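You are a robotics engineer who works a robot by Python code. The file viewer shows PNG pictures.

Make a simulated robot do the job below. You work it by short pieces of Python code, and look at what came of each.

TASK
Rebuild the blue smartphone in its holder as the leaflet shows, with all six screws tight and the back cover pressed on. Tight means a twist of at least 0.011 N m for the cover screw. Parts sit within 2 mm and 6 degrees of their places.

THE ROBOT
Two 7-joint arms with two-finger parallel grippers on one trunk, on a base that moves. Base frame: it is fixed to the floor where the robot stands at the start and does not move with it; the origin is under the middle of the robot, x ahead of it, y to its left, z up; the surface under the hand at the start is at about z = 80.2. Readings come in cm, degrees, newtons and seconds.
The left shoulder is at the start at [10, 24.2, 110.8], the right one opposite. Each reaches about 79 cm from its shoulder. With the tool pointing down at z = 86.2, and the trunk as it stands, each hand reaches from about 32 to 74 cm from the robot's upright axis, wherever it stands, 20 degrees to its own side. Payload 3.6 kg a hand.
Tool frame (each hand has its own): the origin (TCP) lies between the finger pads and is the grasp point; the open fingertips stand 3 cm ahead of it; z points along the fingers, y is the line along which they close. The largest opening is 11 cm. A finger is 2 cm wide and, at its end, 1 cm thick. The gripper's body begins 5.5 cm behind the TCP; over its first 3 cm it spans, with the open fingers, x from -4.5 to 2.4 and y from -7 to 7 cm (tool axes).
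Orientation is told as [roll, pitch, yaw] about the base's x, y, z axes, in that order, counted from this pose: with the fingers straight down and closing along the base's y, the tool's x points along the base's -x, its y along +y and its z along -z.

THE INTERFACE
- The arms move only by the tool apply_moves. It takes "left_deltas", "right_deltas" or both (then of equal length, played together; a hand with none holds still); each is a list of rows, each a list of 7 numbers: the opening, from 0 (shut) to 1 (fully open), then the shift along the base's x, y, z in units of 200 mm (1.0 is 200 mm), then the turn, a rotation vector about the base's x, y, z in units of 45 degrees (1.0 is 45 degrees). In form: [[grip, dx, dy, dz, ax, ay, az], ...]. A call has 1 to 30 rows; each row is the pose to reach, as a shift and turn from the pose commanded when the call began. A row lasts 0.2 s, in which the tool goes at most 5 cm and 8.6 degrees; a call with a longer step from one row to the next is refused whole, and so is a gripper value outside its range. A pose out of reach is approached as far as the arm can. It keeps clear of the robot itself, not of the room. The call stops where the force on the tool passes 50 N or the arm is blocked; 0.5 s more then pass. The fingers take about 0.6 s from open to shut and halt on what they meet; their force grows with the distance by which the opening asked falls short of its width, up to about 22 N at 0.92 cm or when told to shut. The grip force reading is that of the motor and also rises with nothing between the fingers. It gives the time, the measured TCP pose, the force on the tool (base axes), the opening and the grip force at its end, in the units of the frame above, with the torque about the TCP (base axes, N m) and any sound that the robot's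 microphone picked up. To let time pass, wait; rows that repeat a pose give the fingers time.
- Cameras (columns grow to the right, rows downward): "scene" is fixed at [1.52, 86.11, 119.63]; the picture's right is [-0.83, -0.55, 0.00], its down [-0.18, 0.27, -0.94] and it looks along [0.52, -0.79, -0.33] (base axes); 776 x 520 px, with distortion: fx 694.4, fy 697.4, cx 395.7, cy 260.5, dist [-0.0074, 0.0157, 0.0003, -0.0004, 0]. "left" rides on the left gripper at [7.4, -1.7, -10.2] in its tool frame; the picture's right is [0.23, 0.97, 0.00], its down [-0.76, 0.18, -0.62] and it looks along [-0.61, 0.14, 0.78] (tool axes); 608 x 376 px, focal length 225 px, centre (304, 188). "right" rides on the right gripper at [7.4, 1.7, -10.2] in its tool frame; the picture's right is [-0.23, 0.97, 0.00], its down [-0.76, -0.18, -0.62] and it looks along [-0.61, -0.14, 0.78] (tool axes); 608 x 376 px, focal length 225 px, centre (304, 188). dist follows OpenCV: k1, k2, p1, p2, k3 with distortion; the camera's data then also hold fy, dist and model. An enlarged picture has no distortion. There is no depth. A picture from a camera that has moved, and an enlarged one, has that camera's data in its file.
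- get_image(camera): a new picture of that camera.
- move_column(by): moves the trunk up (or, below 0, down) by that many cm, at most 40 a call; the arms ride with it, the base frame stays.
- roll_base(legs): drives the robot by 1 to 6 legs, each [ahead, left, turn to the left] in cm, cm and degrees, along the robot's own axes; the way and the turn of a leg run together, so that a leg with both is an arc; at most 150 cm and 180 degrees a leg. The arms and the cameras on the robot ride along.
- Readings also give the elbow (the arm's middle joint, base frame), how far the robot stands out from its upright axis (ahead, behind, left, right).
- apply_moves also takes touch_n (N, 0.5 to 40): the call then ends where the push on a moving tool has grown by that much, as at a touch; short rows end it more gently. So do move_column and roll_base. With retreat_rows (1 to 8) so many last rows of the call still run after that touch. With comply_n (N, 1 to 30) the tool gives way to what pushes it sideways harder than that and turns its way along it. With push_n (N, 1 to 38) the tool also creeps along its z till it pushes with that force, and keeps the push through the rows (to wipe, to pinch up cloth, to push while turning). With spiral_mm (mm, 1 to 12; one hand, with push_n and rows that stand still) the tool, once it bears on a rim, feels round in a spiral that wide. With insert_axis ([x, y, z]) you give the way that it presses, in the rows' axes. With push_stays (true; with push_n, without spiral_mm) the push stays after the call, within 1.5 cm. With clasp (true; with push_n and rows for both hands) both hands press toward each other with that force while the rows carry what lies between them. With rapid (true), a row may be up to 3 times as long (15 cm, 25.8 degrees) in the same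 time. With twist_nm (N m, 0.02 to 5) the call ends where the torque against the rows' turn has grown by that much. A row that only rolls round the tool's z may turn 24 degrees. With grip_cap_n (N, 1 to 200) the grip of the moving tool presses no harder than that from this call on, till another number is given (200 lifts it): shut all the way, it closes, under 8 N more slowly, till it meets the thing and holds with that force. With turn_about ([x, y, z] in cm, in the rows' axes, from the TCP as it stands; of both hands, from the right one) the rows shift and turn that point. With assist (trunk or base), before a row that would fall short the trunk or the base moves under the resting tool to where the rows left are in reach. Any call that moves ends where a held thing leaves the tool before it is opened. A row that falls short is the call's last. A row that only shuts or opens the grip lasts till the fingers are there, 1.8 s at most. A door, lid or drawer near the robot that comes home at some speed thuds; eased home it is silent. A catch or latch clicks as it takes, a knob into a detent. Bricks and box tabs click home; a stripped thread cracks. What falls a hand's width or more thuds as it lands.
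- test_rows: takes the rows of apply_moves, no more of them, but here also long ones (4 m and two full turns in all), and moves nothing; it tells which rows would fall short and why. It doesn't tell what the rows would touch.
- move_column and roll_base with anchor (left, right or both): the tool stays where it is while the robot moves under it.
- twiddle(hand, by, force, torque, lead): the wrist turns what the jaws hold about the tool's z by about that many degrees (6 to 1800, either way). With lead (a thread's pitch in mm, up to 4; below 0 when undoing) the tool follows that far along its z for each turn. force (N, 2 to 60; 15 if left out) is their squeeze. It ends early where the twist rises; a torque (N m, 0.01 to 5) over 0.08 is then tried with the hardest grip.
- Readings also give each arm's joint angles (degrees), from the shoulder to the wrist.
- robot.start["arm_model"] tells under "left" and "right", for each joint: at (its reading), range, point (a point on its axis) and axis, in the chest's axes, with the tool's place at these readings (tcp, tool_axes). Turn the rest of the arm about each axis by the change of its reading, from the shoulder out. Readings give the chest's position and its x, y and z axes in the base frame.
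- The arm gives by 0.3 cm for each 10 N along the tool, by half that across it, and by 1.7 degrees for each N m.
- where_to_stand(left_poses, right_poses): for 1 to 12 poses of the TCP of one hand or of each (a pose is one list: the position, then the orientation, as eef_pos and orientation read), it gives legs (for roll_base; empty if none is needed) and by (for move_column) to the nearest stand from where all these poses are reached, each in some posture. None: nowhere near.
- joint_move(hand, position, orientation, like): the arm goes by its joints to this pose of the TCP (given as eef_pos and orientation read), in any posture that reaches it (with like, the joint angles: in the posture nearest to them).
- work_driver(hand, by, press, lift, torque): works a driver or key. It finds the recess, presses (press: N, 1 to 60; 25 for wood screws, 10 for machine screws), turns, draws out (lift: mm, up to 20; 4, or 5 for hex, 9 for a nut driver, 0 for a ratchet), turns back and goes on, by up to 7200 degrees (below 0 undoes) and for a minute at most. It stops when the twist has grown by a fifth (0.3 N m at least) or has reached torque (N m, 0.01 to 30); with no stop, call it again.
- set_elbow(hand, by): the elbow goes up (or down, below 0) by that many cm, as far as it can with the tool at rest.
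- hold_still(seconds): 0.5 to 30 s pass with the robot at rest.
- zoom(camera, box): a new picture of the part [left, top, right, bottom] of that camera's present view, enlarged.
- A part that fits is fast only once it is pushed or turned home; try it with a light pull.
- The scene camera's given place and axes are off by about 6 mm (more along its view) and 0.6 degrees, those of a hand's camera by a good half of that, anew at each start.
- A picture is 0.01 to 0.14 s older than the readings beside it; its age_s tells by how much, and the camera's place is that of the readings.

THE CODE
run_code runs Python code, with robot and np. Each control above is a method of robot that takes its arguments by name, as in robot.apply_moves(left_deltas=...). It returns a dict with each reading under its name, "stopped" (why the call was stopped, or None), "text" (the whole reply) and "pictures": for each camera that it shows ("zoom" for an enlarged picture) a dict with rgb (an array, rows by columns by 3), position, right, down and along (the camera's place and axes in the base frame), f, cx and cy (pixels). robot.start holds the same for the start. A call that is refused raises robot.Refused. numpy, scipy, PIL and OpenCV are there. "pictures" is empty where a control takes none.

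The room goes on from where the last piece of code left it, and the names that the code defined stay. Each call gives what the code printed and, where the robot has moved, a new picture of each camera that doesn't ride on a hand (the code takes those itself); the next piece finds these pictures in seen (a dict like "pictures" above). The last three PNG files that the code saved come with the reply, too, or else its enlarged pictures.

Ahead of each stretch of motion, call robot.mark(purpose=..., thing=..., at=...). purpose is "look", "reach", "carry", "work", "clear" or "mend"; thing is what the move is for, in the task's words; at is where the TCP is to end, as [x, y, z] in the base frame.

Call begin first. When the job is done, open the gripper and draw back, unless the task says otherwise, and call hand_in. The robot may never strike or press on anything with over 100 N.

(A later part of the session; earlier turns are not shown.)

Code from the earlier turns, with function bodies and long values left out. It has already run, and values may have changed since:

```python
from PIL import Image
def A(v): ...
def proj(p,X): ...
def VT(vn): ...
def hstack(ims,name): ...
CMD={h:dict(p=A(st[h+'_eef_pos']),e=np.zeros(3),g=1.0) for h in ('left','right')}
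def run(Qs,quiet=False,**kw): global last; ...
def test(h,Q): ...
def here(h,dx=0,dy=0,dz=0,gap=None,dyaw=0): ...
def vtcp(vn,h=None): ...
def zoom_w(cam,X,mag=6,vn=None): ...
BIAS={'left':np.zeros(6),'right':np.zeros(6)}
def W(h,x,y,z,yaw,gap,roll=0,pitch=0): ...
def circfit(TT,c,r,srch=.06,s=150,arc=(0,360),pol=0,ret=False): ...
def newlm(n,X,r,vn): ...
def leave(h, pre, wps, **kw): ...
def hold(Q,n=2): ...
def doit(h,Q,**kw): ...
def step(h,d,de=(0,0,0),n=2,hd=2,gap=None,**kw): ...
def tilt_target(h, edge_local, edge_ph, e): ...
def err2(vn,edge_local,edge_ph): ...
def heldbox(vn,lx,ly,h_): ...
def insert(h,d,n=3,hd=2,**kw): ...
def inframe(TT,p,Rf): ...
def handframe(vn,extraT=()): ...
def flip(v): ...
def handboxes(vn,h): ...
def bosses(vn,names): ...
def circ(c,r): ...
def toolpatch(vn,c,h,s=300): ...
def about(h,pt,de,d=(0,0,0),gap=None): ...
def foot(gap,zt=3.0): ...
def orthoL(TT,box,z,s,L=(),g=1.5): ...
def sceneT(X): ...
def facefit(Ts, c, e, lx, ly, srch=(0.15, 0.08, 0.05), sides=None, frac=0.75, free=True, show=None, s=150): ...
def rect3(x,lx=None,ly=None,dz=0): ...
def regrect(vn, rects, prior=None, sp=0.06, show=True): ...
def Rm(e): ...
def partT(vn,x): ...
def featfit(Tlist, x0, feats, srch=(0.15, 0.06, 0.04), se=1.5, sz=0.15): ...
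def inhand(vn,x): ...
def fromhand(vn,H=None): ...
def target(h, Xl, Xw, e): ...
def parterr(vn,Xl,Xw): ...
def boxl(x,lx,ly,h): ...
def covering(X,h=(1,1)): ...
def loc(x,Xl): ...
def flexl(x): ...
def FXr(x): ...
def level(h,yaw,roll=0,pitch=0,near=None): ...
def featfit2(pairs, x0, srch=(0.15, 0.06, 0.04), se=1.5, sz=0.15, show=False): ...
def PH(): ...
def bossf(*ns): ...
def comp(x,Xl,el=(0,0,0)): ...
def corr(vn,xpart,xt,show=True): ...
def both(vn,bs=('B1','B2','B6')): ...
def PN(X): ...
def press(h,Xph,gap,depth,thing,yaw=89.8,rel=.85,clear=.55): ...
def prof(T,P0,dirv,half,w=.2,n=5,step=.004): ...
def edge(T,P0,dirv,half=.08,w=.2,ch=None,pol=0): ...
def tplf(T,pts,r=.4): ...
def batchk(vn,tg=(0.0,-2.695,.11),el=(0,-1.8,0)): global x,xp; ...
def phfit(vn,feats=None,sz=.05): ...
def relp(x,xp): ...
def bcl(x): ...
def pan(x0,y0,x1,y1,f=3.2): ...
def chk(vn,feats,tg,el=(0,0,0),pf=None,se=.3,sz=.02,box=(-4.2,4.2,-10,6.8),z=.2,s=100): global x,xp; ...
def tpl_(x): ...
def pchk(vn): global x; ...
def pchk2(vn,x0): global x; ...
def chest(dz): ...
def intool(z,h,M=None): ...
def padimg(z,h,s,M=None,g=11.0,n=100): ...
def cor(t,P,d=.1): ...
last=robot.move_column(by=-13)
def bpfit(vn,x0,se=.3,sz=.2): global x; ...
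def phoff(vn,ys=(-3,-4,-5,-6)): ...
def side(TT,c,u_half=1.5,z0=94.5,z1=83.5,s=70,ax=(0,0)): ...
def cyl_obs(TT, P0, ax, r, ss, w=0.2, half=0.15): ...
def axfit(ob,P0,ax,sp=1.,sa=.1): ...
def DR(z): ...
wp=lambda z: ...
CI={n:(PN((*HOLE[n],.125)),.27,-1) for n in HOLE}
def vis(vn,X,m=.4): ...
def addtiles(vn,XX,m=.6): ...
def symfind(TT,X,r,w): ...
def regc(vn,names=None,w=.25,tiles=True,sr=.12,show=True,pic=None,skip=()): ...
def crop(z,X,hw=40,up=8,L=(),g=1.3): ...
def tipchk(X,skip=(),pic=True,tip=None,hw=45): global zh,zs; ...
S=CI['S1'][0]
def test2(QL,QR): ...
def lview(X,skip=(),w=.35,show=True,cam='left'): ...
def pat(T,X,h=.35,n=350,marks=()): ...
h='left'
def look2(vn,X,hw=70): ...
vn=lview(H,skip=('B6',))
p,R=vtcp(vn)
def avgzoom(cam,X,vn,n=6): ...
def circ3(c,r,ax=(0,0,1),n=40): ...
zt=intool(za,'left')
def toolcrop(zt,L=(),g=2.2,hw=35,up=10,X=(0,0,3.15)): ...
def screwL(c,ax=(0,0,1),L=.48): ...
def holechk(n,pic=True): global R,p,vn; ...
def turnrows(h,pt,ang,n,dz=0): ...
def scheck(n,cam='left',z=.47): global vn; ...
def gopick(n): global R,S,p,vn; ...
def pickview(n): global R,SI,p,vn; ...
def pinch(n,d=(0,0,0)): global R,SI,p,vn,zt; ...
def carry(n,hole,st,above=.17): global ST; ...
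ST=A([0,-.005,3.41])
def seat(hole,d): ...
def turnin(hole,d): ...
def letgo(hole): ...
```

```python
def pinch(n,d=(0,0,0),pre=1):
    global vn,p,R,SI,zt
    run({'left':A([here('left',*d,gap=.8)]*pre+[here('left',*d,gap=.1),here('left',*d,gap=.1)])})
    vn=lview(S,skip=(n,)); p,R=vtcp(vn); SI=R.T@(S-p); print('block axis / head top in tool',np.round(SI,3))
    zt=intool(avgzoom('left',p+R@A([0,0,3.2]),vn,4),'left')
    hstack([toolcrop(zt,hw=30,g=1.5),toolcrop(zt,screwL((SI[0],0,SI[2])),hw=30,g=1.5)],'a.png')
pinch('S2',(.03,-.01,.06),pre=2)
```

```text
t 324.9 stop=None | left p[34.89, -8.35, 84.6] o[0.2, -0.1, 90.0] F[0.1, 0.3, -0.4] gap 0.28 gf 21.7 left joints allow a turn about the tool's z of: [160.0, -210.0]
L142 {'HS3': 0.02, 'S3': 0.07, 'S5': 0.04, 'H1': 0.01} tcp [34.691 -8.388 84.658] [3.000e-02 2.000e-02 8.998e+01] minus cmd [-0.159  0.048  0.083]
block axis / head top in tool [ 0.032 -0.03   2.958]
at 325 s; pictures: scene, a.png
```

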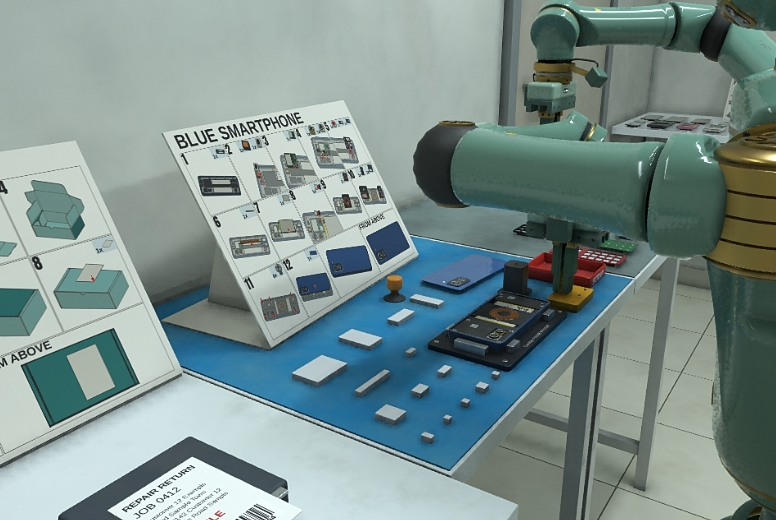

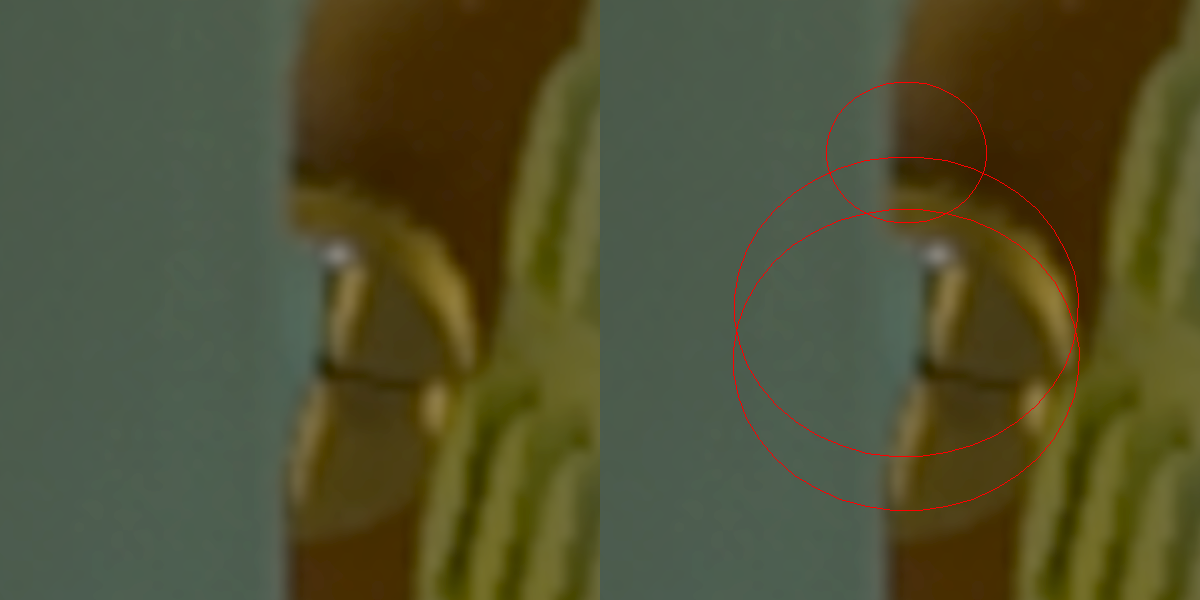

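```python
BIAS['left']=A([.09,-.01,-.09,0,0,.1])
d=carry('S2','B5',(.012,-.005,3.41))
```

```text
t 329.8 stop=None | left p[34.69, 10.77, 86.06] o[-0.1, 0.0, -179.9] F[-0.2, 0.5, -0.2] gap 0.28 gf 22.0 left joints allow a turn about the tool's z of: [240.0, -140.0]
L143 {'B1': 0.14, 'B2': 0.1, 'B4': 0.02, 'HS2': 0.19, 'HS3': 0.13, 'HS4': 0.21, 'S3': 0.03, 'coil': 0.12, 'S5': 0.07, 'S6': 0.05, 'H1': 0.05, 'len1': 0.18, 'len2': 0.1, 'H4': 0.02, 'H2': 0.05} tcp [34.58  10.726 86.092] [-1.5000e-01 -6.0000e-02 -1.7991e+02] minus cmd [0.071 0.044 0.071]
L143 to go [-0.157 -0.043 -0.151] tip-cmd [0.067 0.053 0.071] rpy [-1.5000e-01 -6.0000e-02 -1.7991e+02]
at 330 s; pictures: scene, a.png
```

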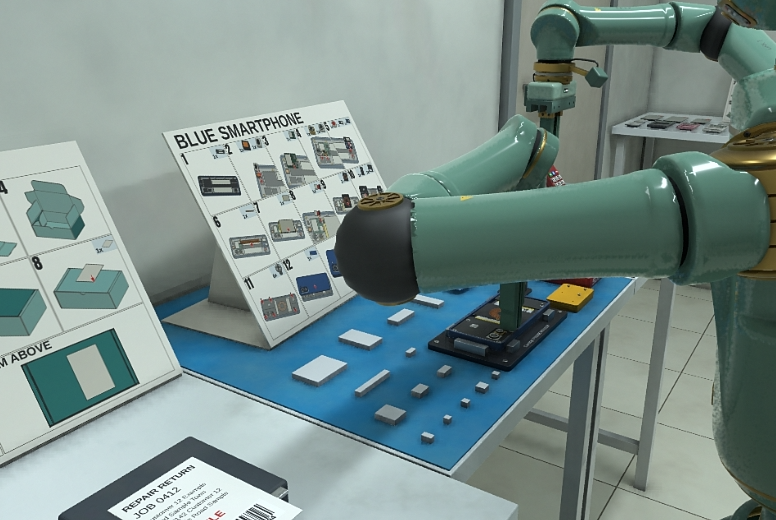

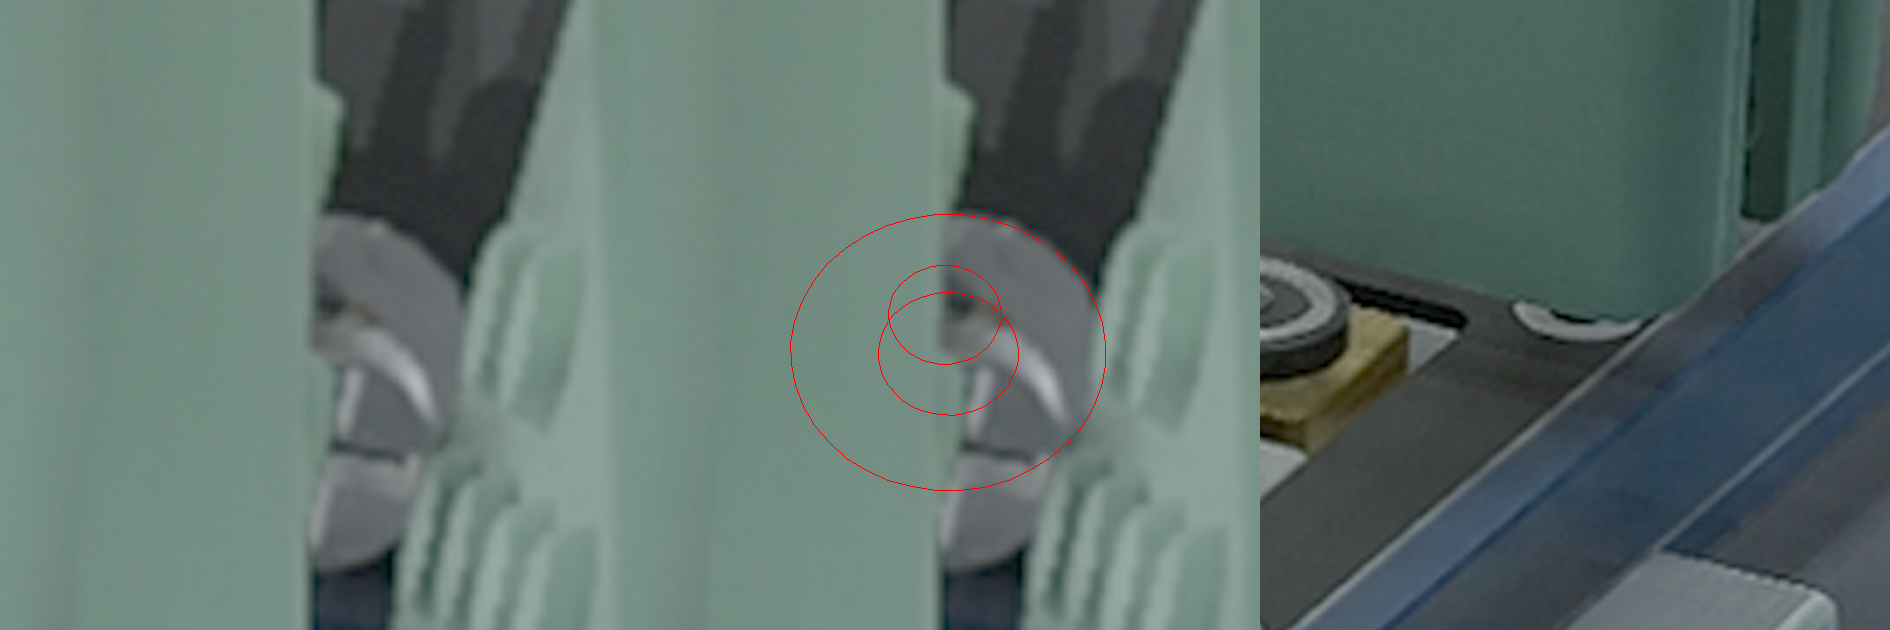

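```python
step(h,(-.105,-.025,-.12),n=1,hd=3); print(last['left_mean force'],last.get('heard'),last['left_elbow']); d=holechk('B5')
```

```text
t 330.7 stop=None | left p[34.52, 10.59, 85.85] o[-0.1, 0.0, -179.9] F[0.1, -0.2, 0.1] gap 0.28 gf 21.7 left joints allow a turn about the tool's z of: [240.0, -140.0]
[0.07, 0.28, 0.36] None [33.98, 39.5, 101.24]
L144 {'B1': 0.13, 'B2': 0.08, 'B4': 0.03, 'HS2': 0.21, 'HS3': 0.11, 'HS4': 0.2, 'S3': 0.05, 'coil': 0.11, 'S5': 0.06, 'S6': 0.03, 'H1': 0.06, 'len1': 0.19, 'len2': 0.05, 'H4': 0.03, 'H2': 0.04} tcp [34.421 10.692 85.943] [-1.7000e-01 -1.1000e-01 -1.7992e+02] minus cmd [0.017 0.035 0.042]
L144 to go [ 0.005 -0.01  -0.002] tip-cmd [0.01  0.045 0.042] rpy [-1.7000e-01 -1.1000e-01 -1.7992e+02]
at 331 s; pictures: scene, a.png
```

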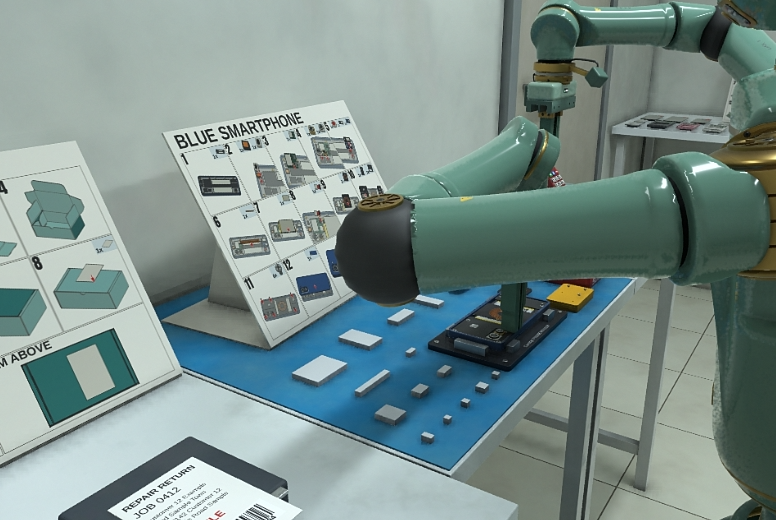

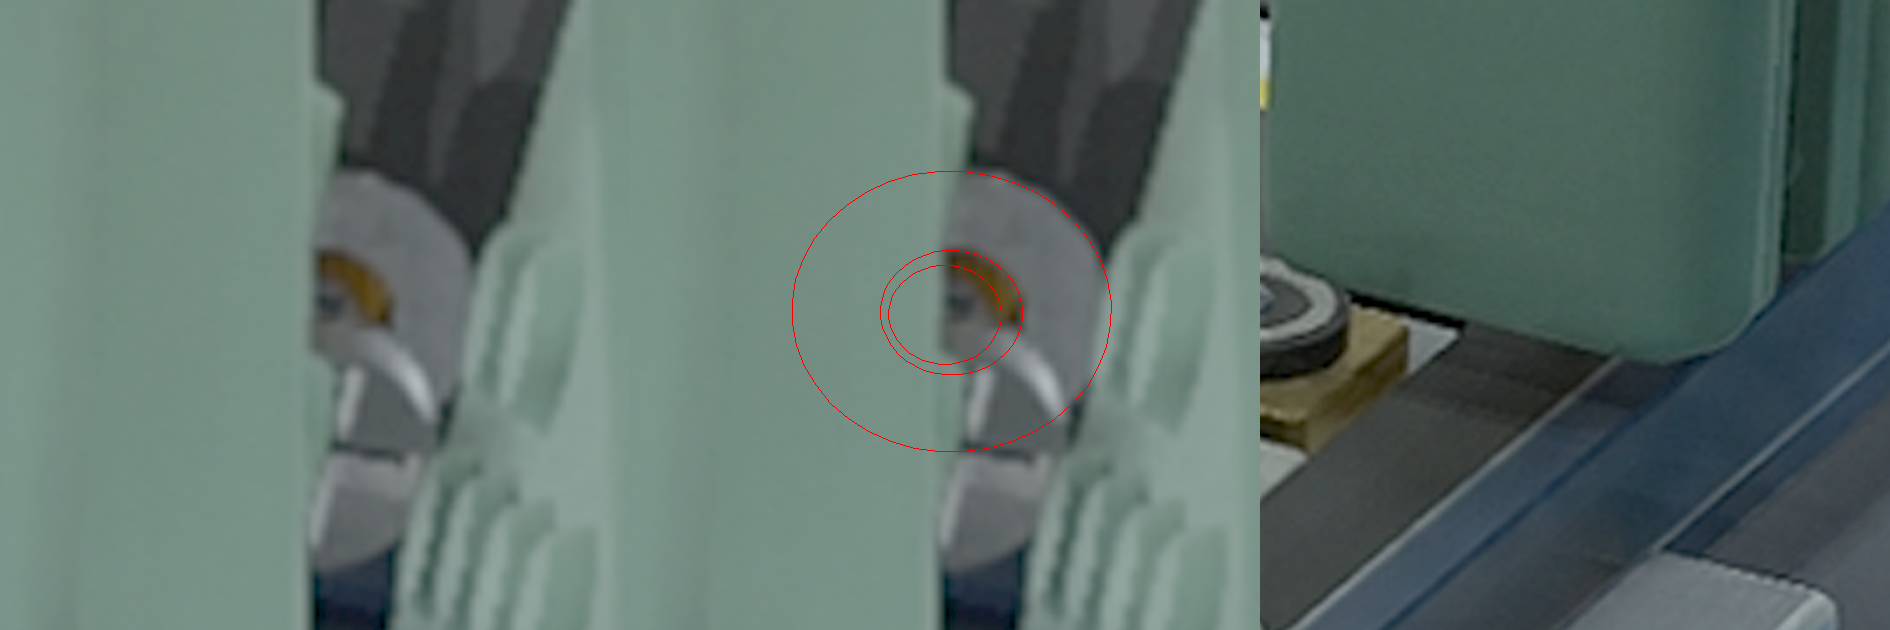

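```python
seat('B5',(.015,-.005,-.18))
```

```text
t 331.4 stop=None | left p[34.49, 10.69, 85.63] o[-0.1, -0.1, -179.9] F[-1.4, 1.9, -0.1] gap 0.29 gf 22.3 left joints allow a turn about the tool's z of: [240.0, -140.0]
push [-0.44, 0.82, -0.1] None
L145 to go [0.006 0.012 0.173] tip-cmd [-0.006  0.028  0.047] rpy [  -0.22   -0.18 -179.96]
t 334.0 stop=None | left p[34.5, 10.74, 85.68] o[-0.1, 0.3, 0.0] F[0.3, -1.0, -0.9] gap 0.29 gf 21.9 left joints allow a turn about the tool's z of: [60.0, -320.0]
[-0.01, 0.02, 0.02] None
L146 to go [ 0.021 -0.014  0.128] tip-cmd [-0.021  0.054  0.112] rpy [-0.35  0.14 -0.03]
t 335.4 stop=None | left p[34.51, 10.7, 86.91] o[-0.1, 0.3, 0.0] F[0.0, -0.1, -0.2] gap 1.27 gf 0.0 left joints allow a turn about the tool's z of: [60.0, -320.0]
None
L147 {'B2': 0.21, 'B4': 0.07, 'HS2': 0.13, 'HS3': 0.32, 'HS4': 0.11, 'coil': 0.14, 'H1': 0.02, 'len1': 0.12, 'len2': 0.26, 'H4': 0.05, 'H2': 0.07} tcp [34.461 10.666 86.942] [-0.28  0.29 -0.09] minus cmd [0.018 0.004 0.041]
at 335 s; pictures: scene, a.png
```

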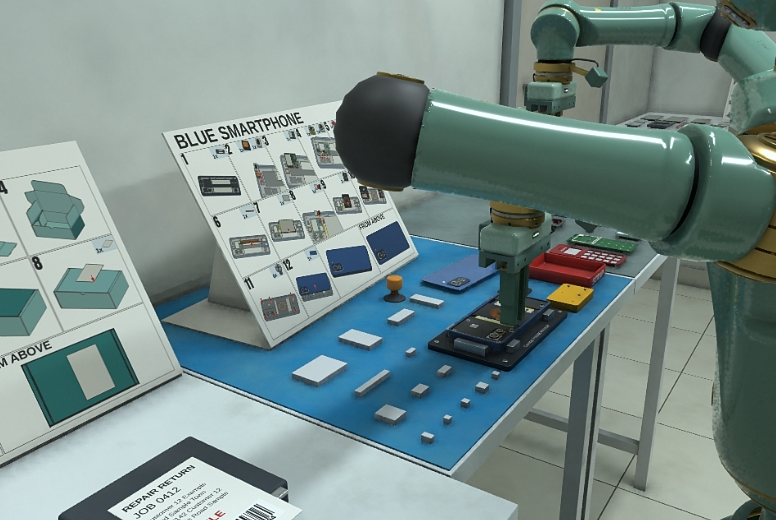

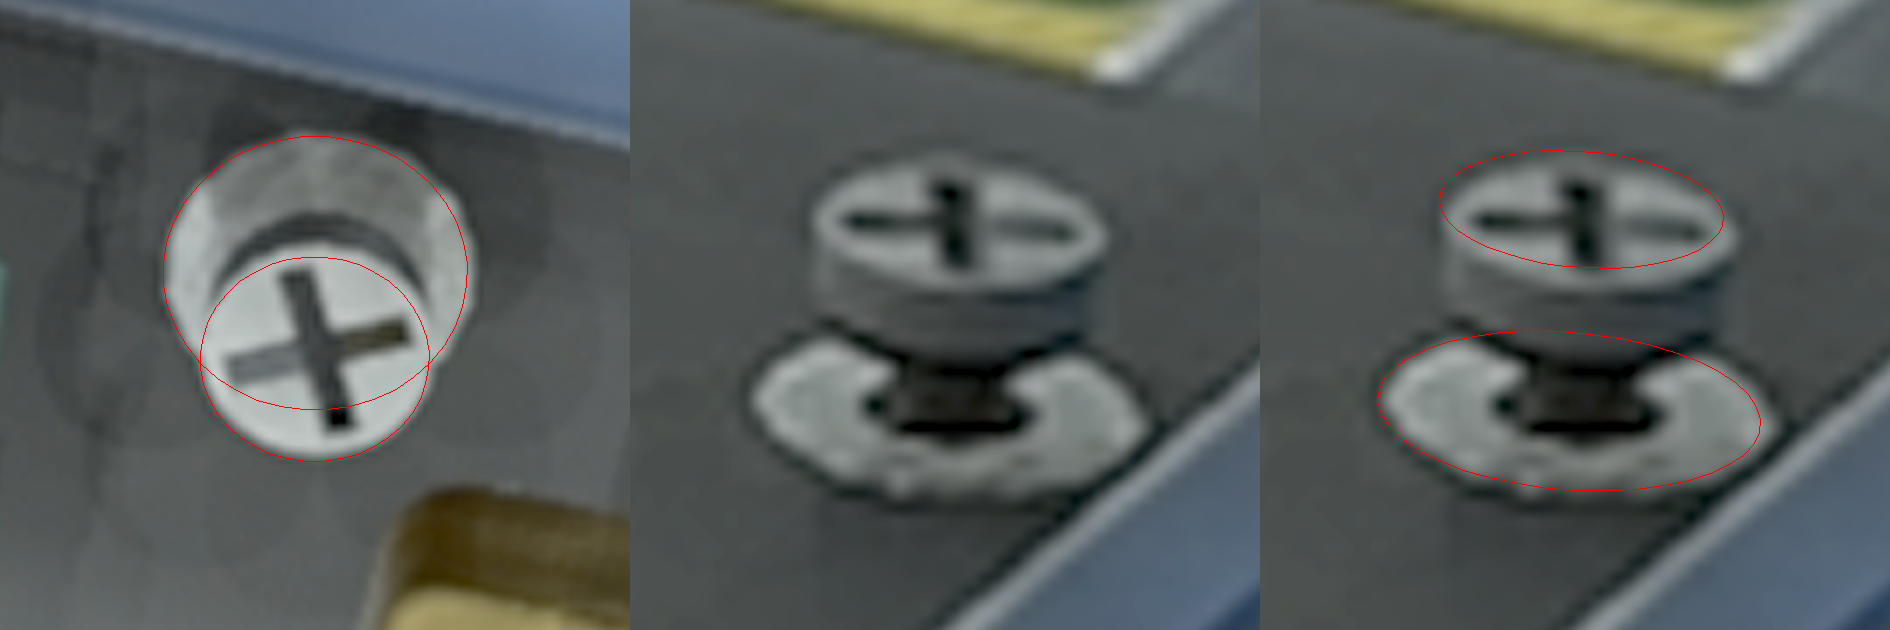

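```python
ims=[]
for v in ('L131','L132','L138','L139','L145','L146'):
    t=[t for t in VT(v) if (np.abs(proj(intool(t,'left'),A([0,0,3.1]))-[304,188])<[270,150]).all()][0]; ims.append(toolcrop(intool(t,'left'),hw=30,up=5,g=2,X=(0,0.1,3.1)))
hstack(ims,'a.png')
```

```text
at 335 s; pictures: a.png
```

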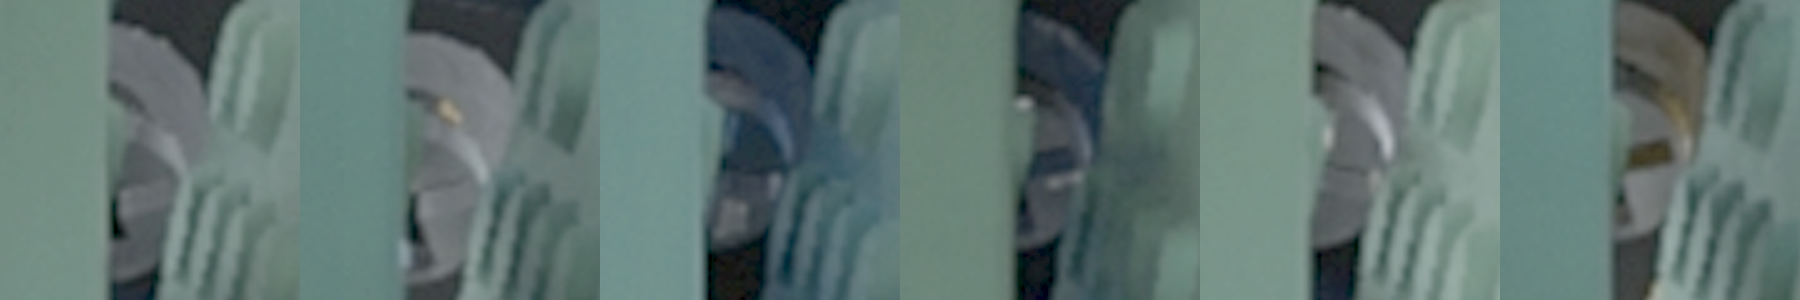

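```python
BIAS['left']=A([.13,-.02,-.08,-.05,0,.1])
gopick('S5')
```

```text
t 339.6 stop=None | left p[32.34, -8.36, 84.49] o[0.2, 0.1, 89.9] F[0.9, 0.0, -0.5] gap 1.27 gf 0.0 left joints allow a turn about the tool's z of: [160.0, -210.0]
L148 {'HS3': 0.1, 'HS4': 0.1, 'S3': 0.09, 'S6': 0.08, 'H1': 0.02, 'H4': 0.03, 'H2': 0.02} tcp [32.067 -8.374 84.571] [1.100e-01 2.000e-02 8.981e+01] minus cmd [-0.184  0.06   0.026]
screw in tool [ 0.039 -0.059  2.871] seen [-0.001  0.004  0.   ] 0.74
at 340 s; pictures: scene, a.png
```

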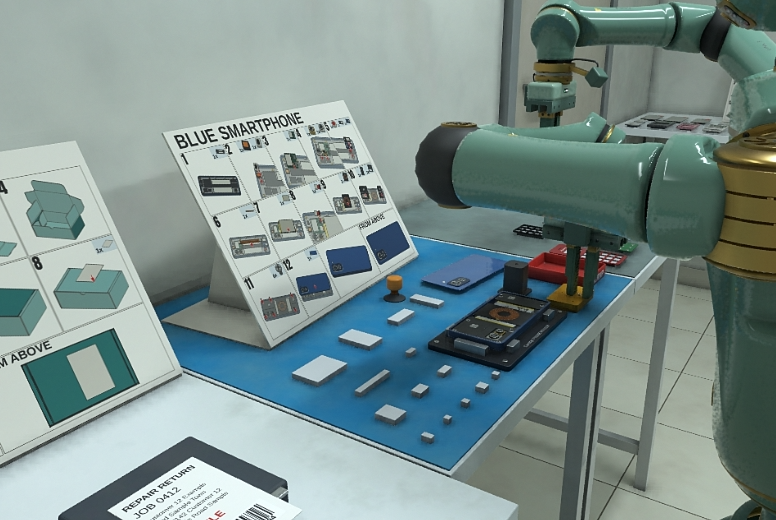

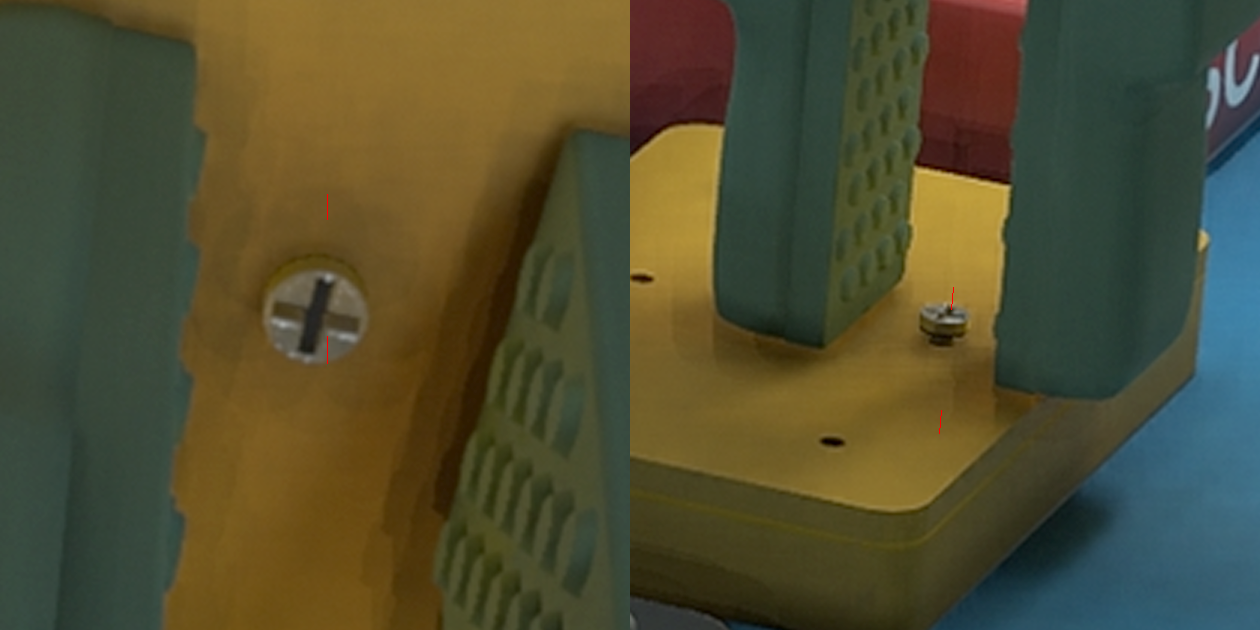

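```python
pinch('S5',(.03,-.02,.025),pre=2)
```

```text
t 341.0 stop=None | left p[32.32, -8.46, 84.57] o[-0.2, -0.3, 90.1] F[0.3, 0.6, 2.8] gap 0.29 gf 22.0 left joints allow a turn about the tool's z of: [160.0, -210.0]
L149 {'HS3': 0.06, 'S3': 0.07, 'S6': 0.07, 'H1': 0.13, 'H4': 0.16, 'H2': 0.03} tcp [32.087 -8.451 84.584] [-0.37 -0.3  89.76] minus cmd [-0.194  0.003  0.014]
block axis / head top in tool [-0.022 -0.015  2.884]
at 341 s; pictures: scene, a.png
```

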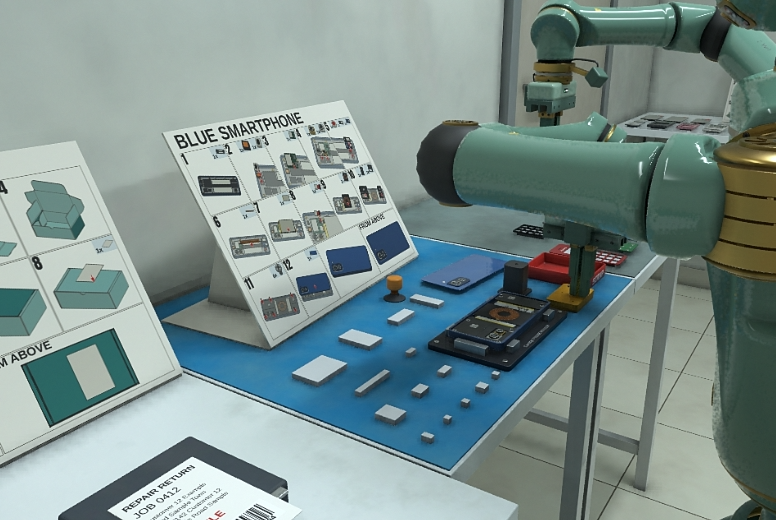

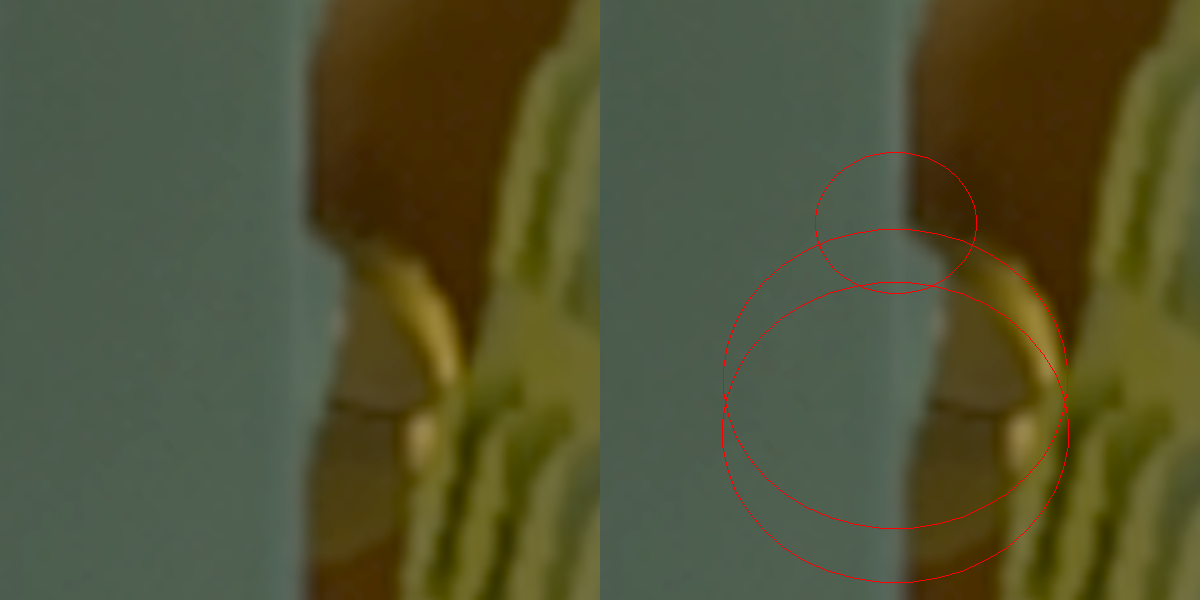

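```python
BIAS['left']=A([-.015,-.035,-.07,0,0,.1])
d=carry('S5','B2',(0,-.005,3.365))
```

```text
t 342.1 stop=stopped in row 4 (left hand): the held thing left the tool; the commanded pose is now the measured one | left p[32.24, -8.49, 84.91] o[-0.3, 0.2, 90.3] F[-0.7, -0.3, -0.5] gap 0.0 gf 17.1 left joints allow a turn about the tool's z of: [160.0, -210.0] stopped in row 4 (left hand): the held thing left the tool; the commanded pose is now the measured one
L150 {'HS3': 0.0, 'HS4': 0.06, 'S3': 0.07, 'S6': 0.09, 'H1': 0.06, 'H4': 0.12, 'H2': 0.02, 'H5': 0.26} tcp [32.088 -8.454 84.998] [-3.900e-01  9.000e-02  9.025e+01] minus cmd [-0.152  0.036  0.088]
L150 to go [ 8.515 19.134  0.898] tip-cmd [-0.124  0.026  0.088] rpy [-3.900e-01  9.000e-02  9.025e+01]
at 342 s; pictures: scene, a.png
```

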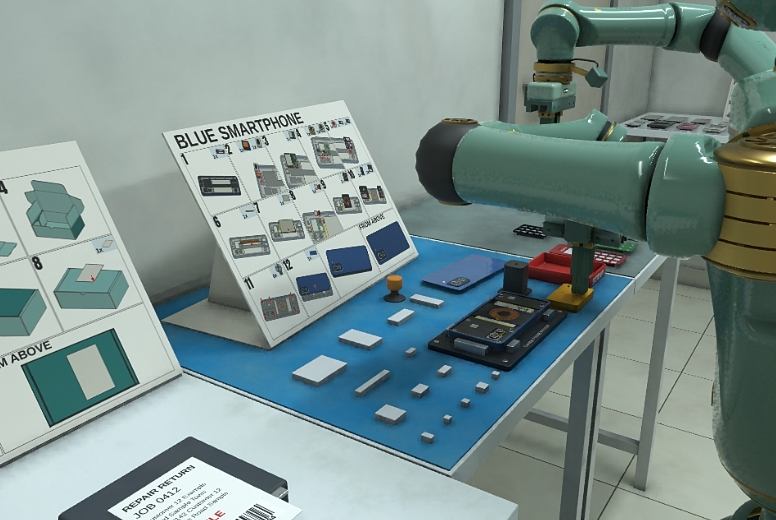

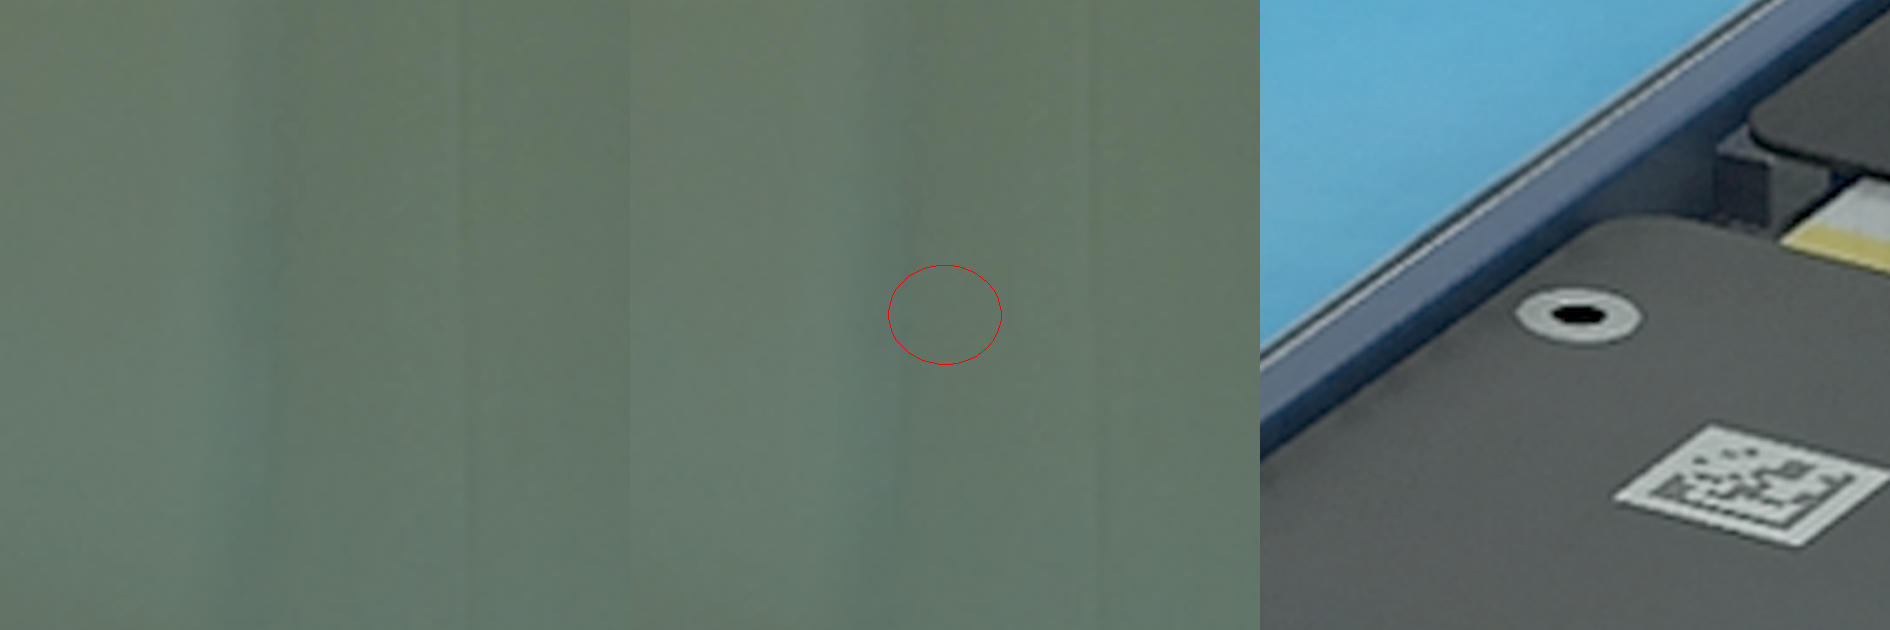

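```python
zz=[sceneT(A([33.,-8.4,81.6]))[0] for i in range(3)]; zs=dict(zz[0]); zs['rgb']=np.mean([z['rgb'].astype(float) for z in zz],0).astype(np.uint8)
crop(zs,A([32.5,-8.4,81.5]),hw=200,up=3).save('a.png')
z=robot.get_image(camera='left')['pictures']['left']; Image.fromarray(z['rgb']).resize((1520,940),Image.BICUBIC).save('b.png')
zr=zoom_w('right',S,vn='R24') if False else None
vr=lview(S,cam='right',show=False); crop(zoom_w('right',S,vn=vr),S,hw=150,up=3).save('c.png'); print(last['text'])
```

```text
R25 nothing found
time_s: 342.1
left_eef_pos: [32.24, -8.49, 84.91]
left_orientation: [-0.3, 0.2, 90.3]
left_force: [-0.7, -0.3, -0.5]
left_ft_torque: [0.0, -0.03, 0.01]
left_finger_gap: 0.0
left_grip_force: 17.1
left_joint angles: [106.2, -2.4, -92.8, 105.2, -124.7, 105.7, -15.3]
left_elbow: [38.05, 19.89, 105.57]
right_eef_pos: [47.12, -30.0, 99.93]
right_orientation: [0.1, -0.3, -0.1]
right_force: [0.4, -0.1, -0.1]
right_ft_torque: [0.04, 0.02, -0.02]
right_finger_gap: 1.3
right_grip_force: 22.1
right_joint angles: [146.4, 52.6, -119.5, 101.2, -101.5, 108.4, -172.5]
right_elbow: [23.72, -47.48, 118.06]
left joints allow a turn about the tool's z of: [160.0, -210.0]
trunk travel left (down, up): [-17.5, 58.8]
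robot x, y, heading: [-5.04, 0.1, -0.0]
stands out: [57.3, 30.2, 29.7, 55.1]
chest position: [5.22, -0.03, 106.22]
chest axes: [[0.9594, -0.0016, -0.282], [0.0017, 1.0, 0.0002], [0.282, -0.0007, 0.9594]]
stopped in row 4 (left hand): the held thing left the tool; the commanded pose is now the measured one
at 342 s; pictures: a.png, b.png, c.png
```

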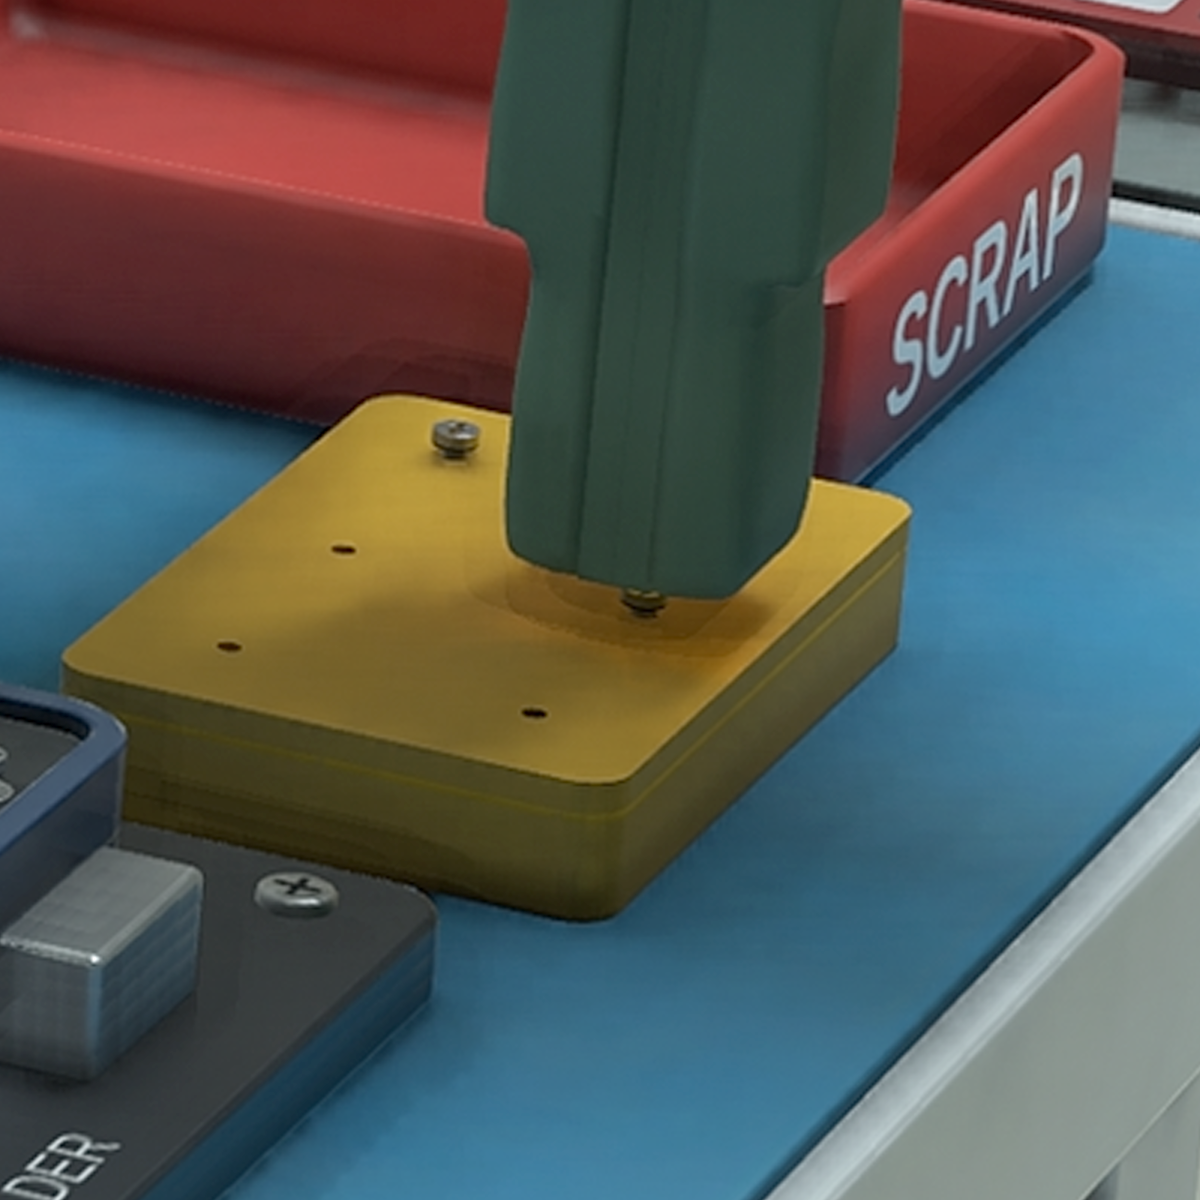

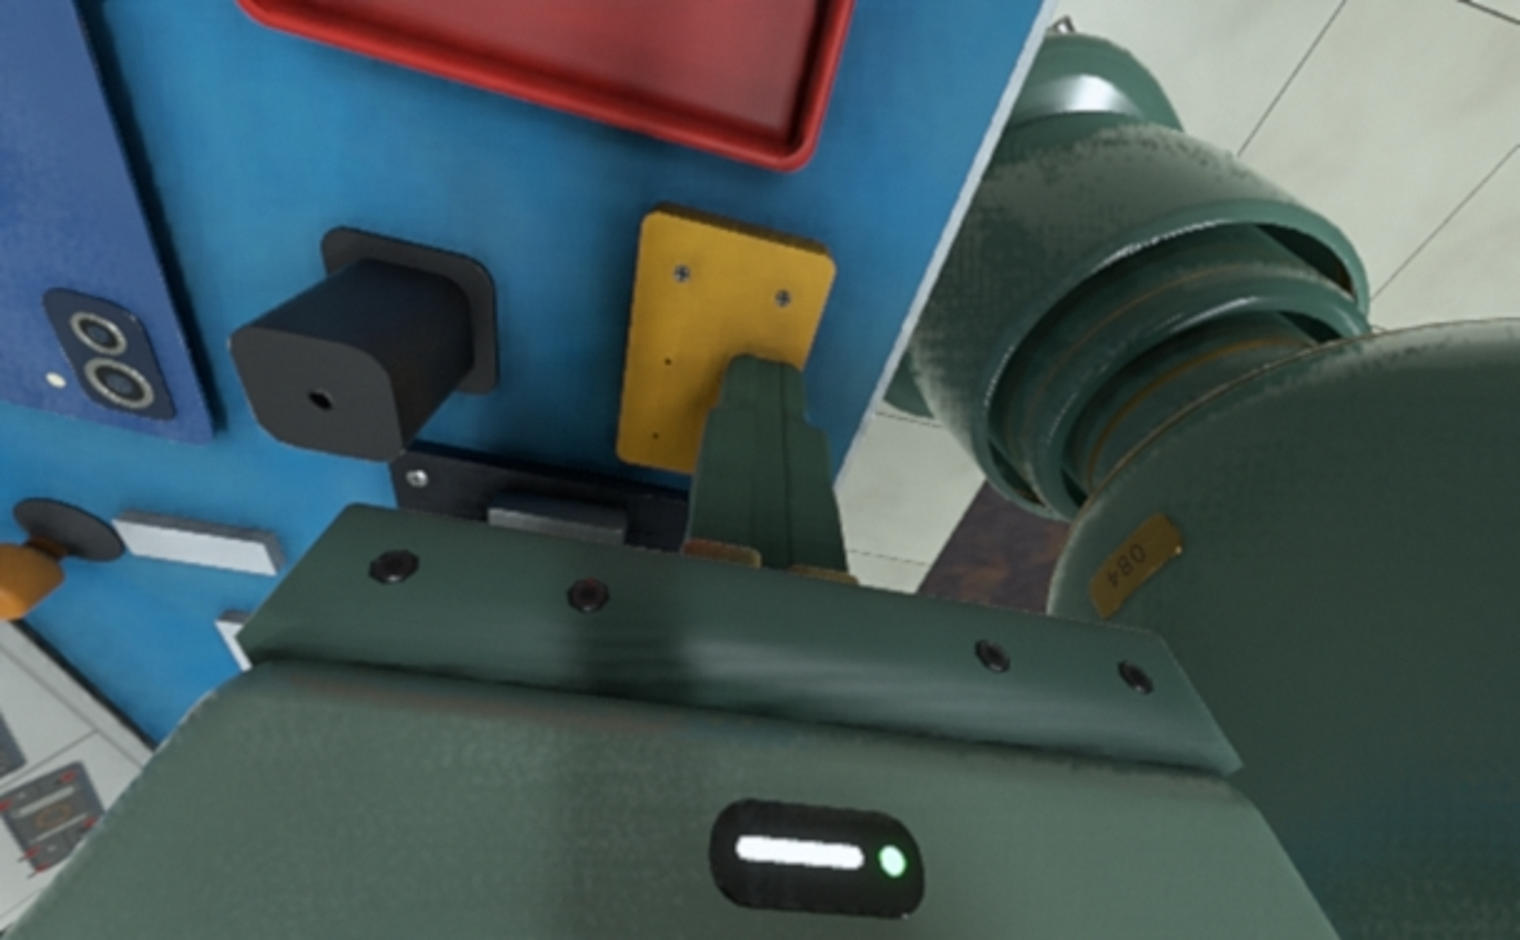

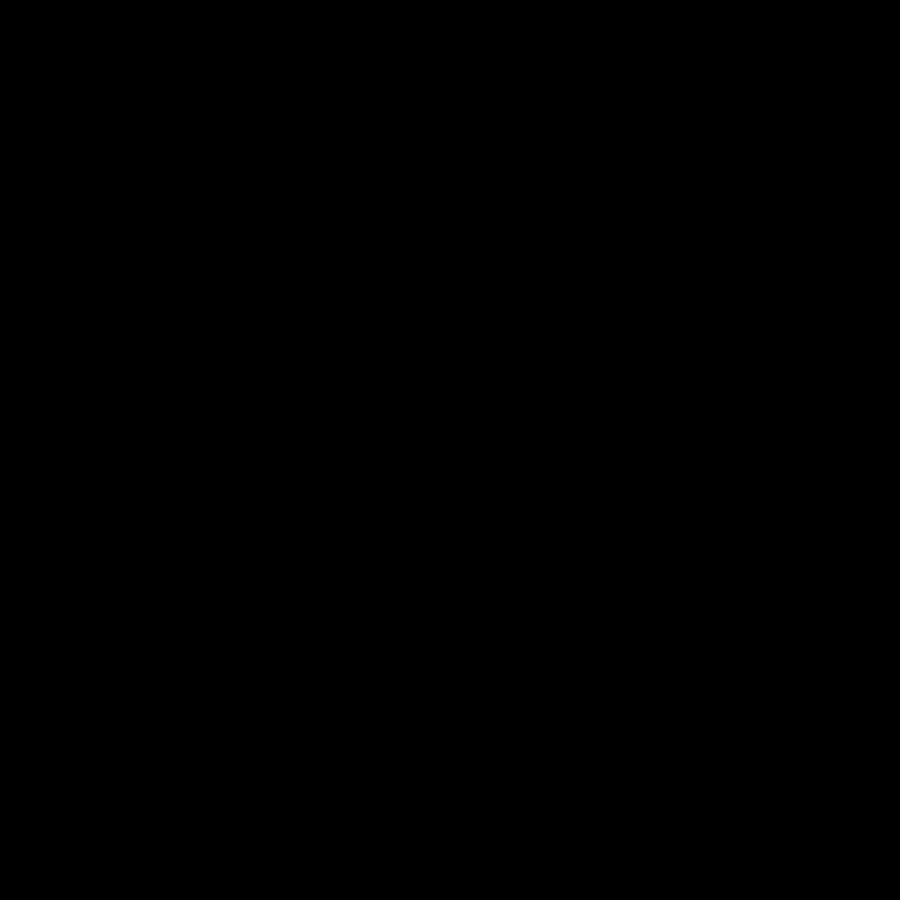

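```python
CI['S5']=(S.copy(),.185,0); del CI['H5']; h='left'
CMD[h]['e']=A(last['left_orientation']).astype(float)
BIAS['left']=A([.16,-.03,-.06,0,0,.1])
robot.mark(purpose='mend',thing='screw',at=[S[0],S[1],84.6])
f=lambda dz:W('left',S[0],S[1],81.7+2.905+dz,90,1.15)
run({h:A([f(.4),f(.3),f(.12),f(0),f(0),f(0)])})
pickview('S5')
```

```text
t 343.4 stop=None | left p[32.22, -8.39, 84.56] o[-0.1, -0.2, 90.4] F[-0.1, -0.3, 0.5] gap 1.23 gf 0.1 left joints allow a turn about the tool's z of: [160.0, -210.0]
L151 {'HS3': 0.06, 'S3': 0.09, 'S6': 0.02, 'H1': 0.01, 'H4': 0.13, 'H2': 0.06} tcp [32.063 -8.423 84.696] [-0.1  -0.25 90.26] minus cmd [-0.218  0.021  0.151]
screw in tool [ 0.005 -0.052  2.996] seen [-0.004  0.036  0.   ] 0.83
at 343 s; pictures: scene, a.png
```

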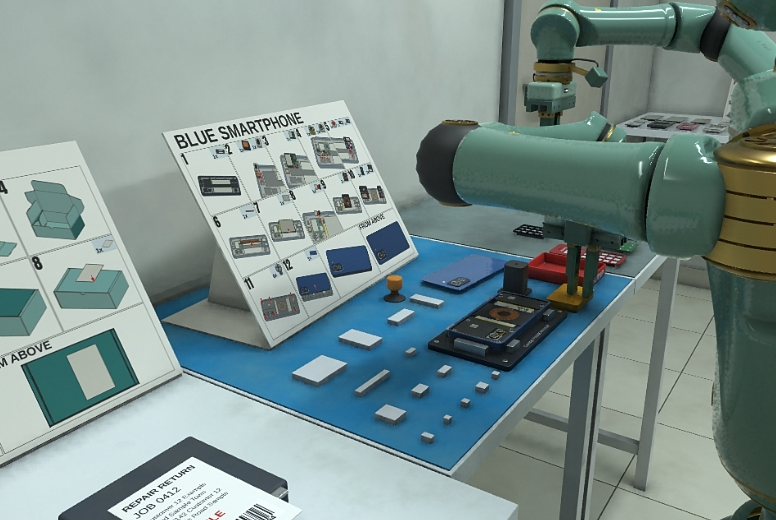

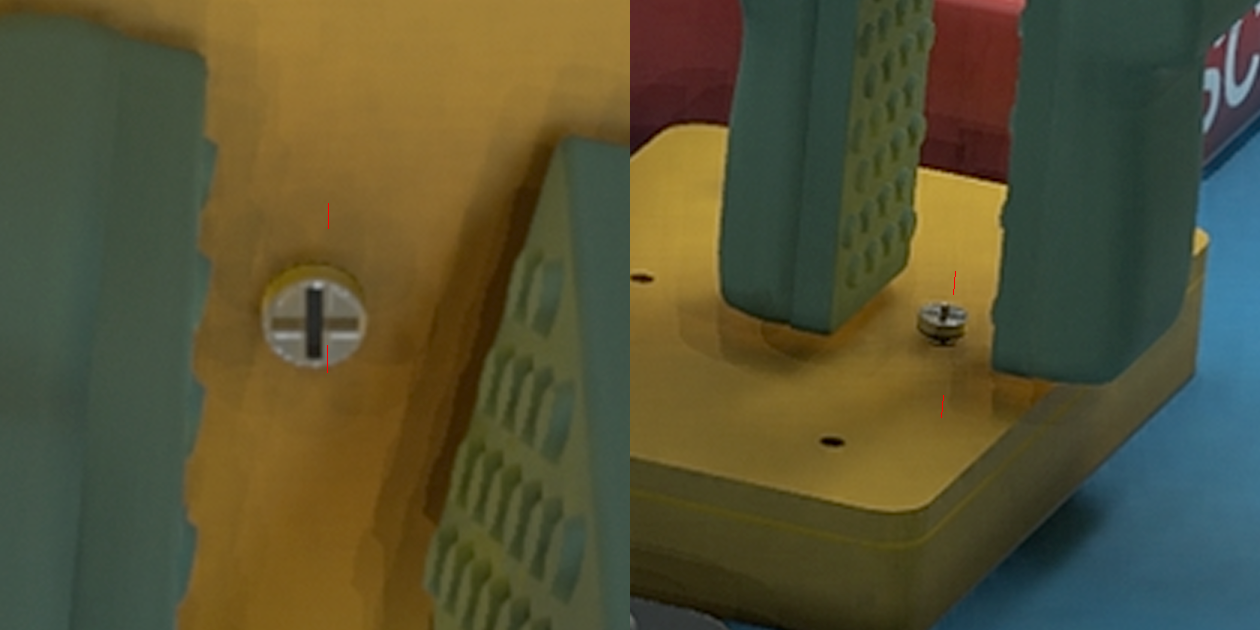

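```python
Q=turnrows(h,(0,0,3),90,6,dz=-.09); Q[:,0]+=np.linspace(0,.0,6); Q=hold(Q,2); doit(h,Q,rapid=True)
pickview('S5')
```

```text
t 345.3 stop=None | left p[32.15, -8.36, 84.47] o[0.0, -0.4, -179.6] F[0.8, 0.2, 0.4] gap 1.23 gf 0.1 left joints allow a turn about the tool's z of: [250.0, -120.0]
L152 {'HS4': 0.27, 'S3': 0.07, 'S6': 0.09, 'H1': 0.11, 'H4': 0.11, 'H2': 0.05} tcp [32.092 -8.401 84.604] [-1.000e-02 -3.800e-01 -1.797e+02] minus cmd [-0.189  0.043  0.149]
screw in tool [0.048 0.014 2.904] seen [0.008 0.024 0.   ] 0.81
at 345 s; pictures: scene, a.png
```

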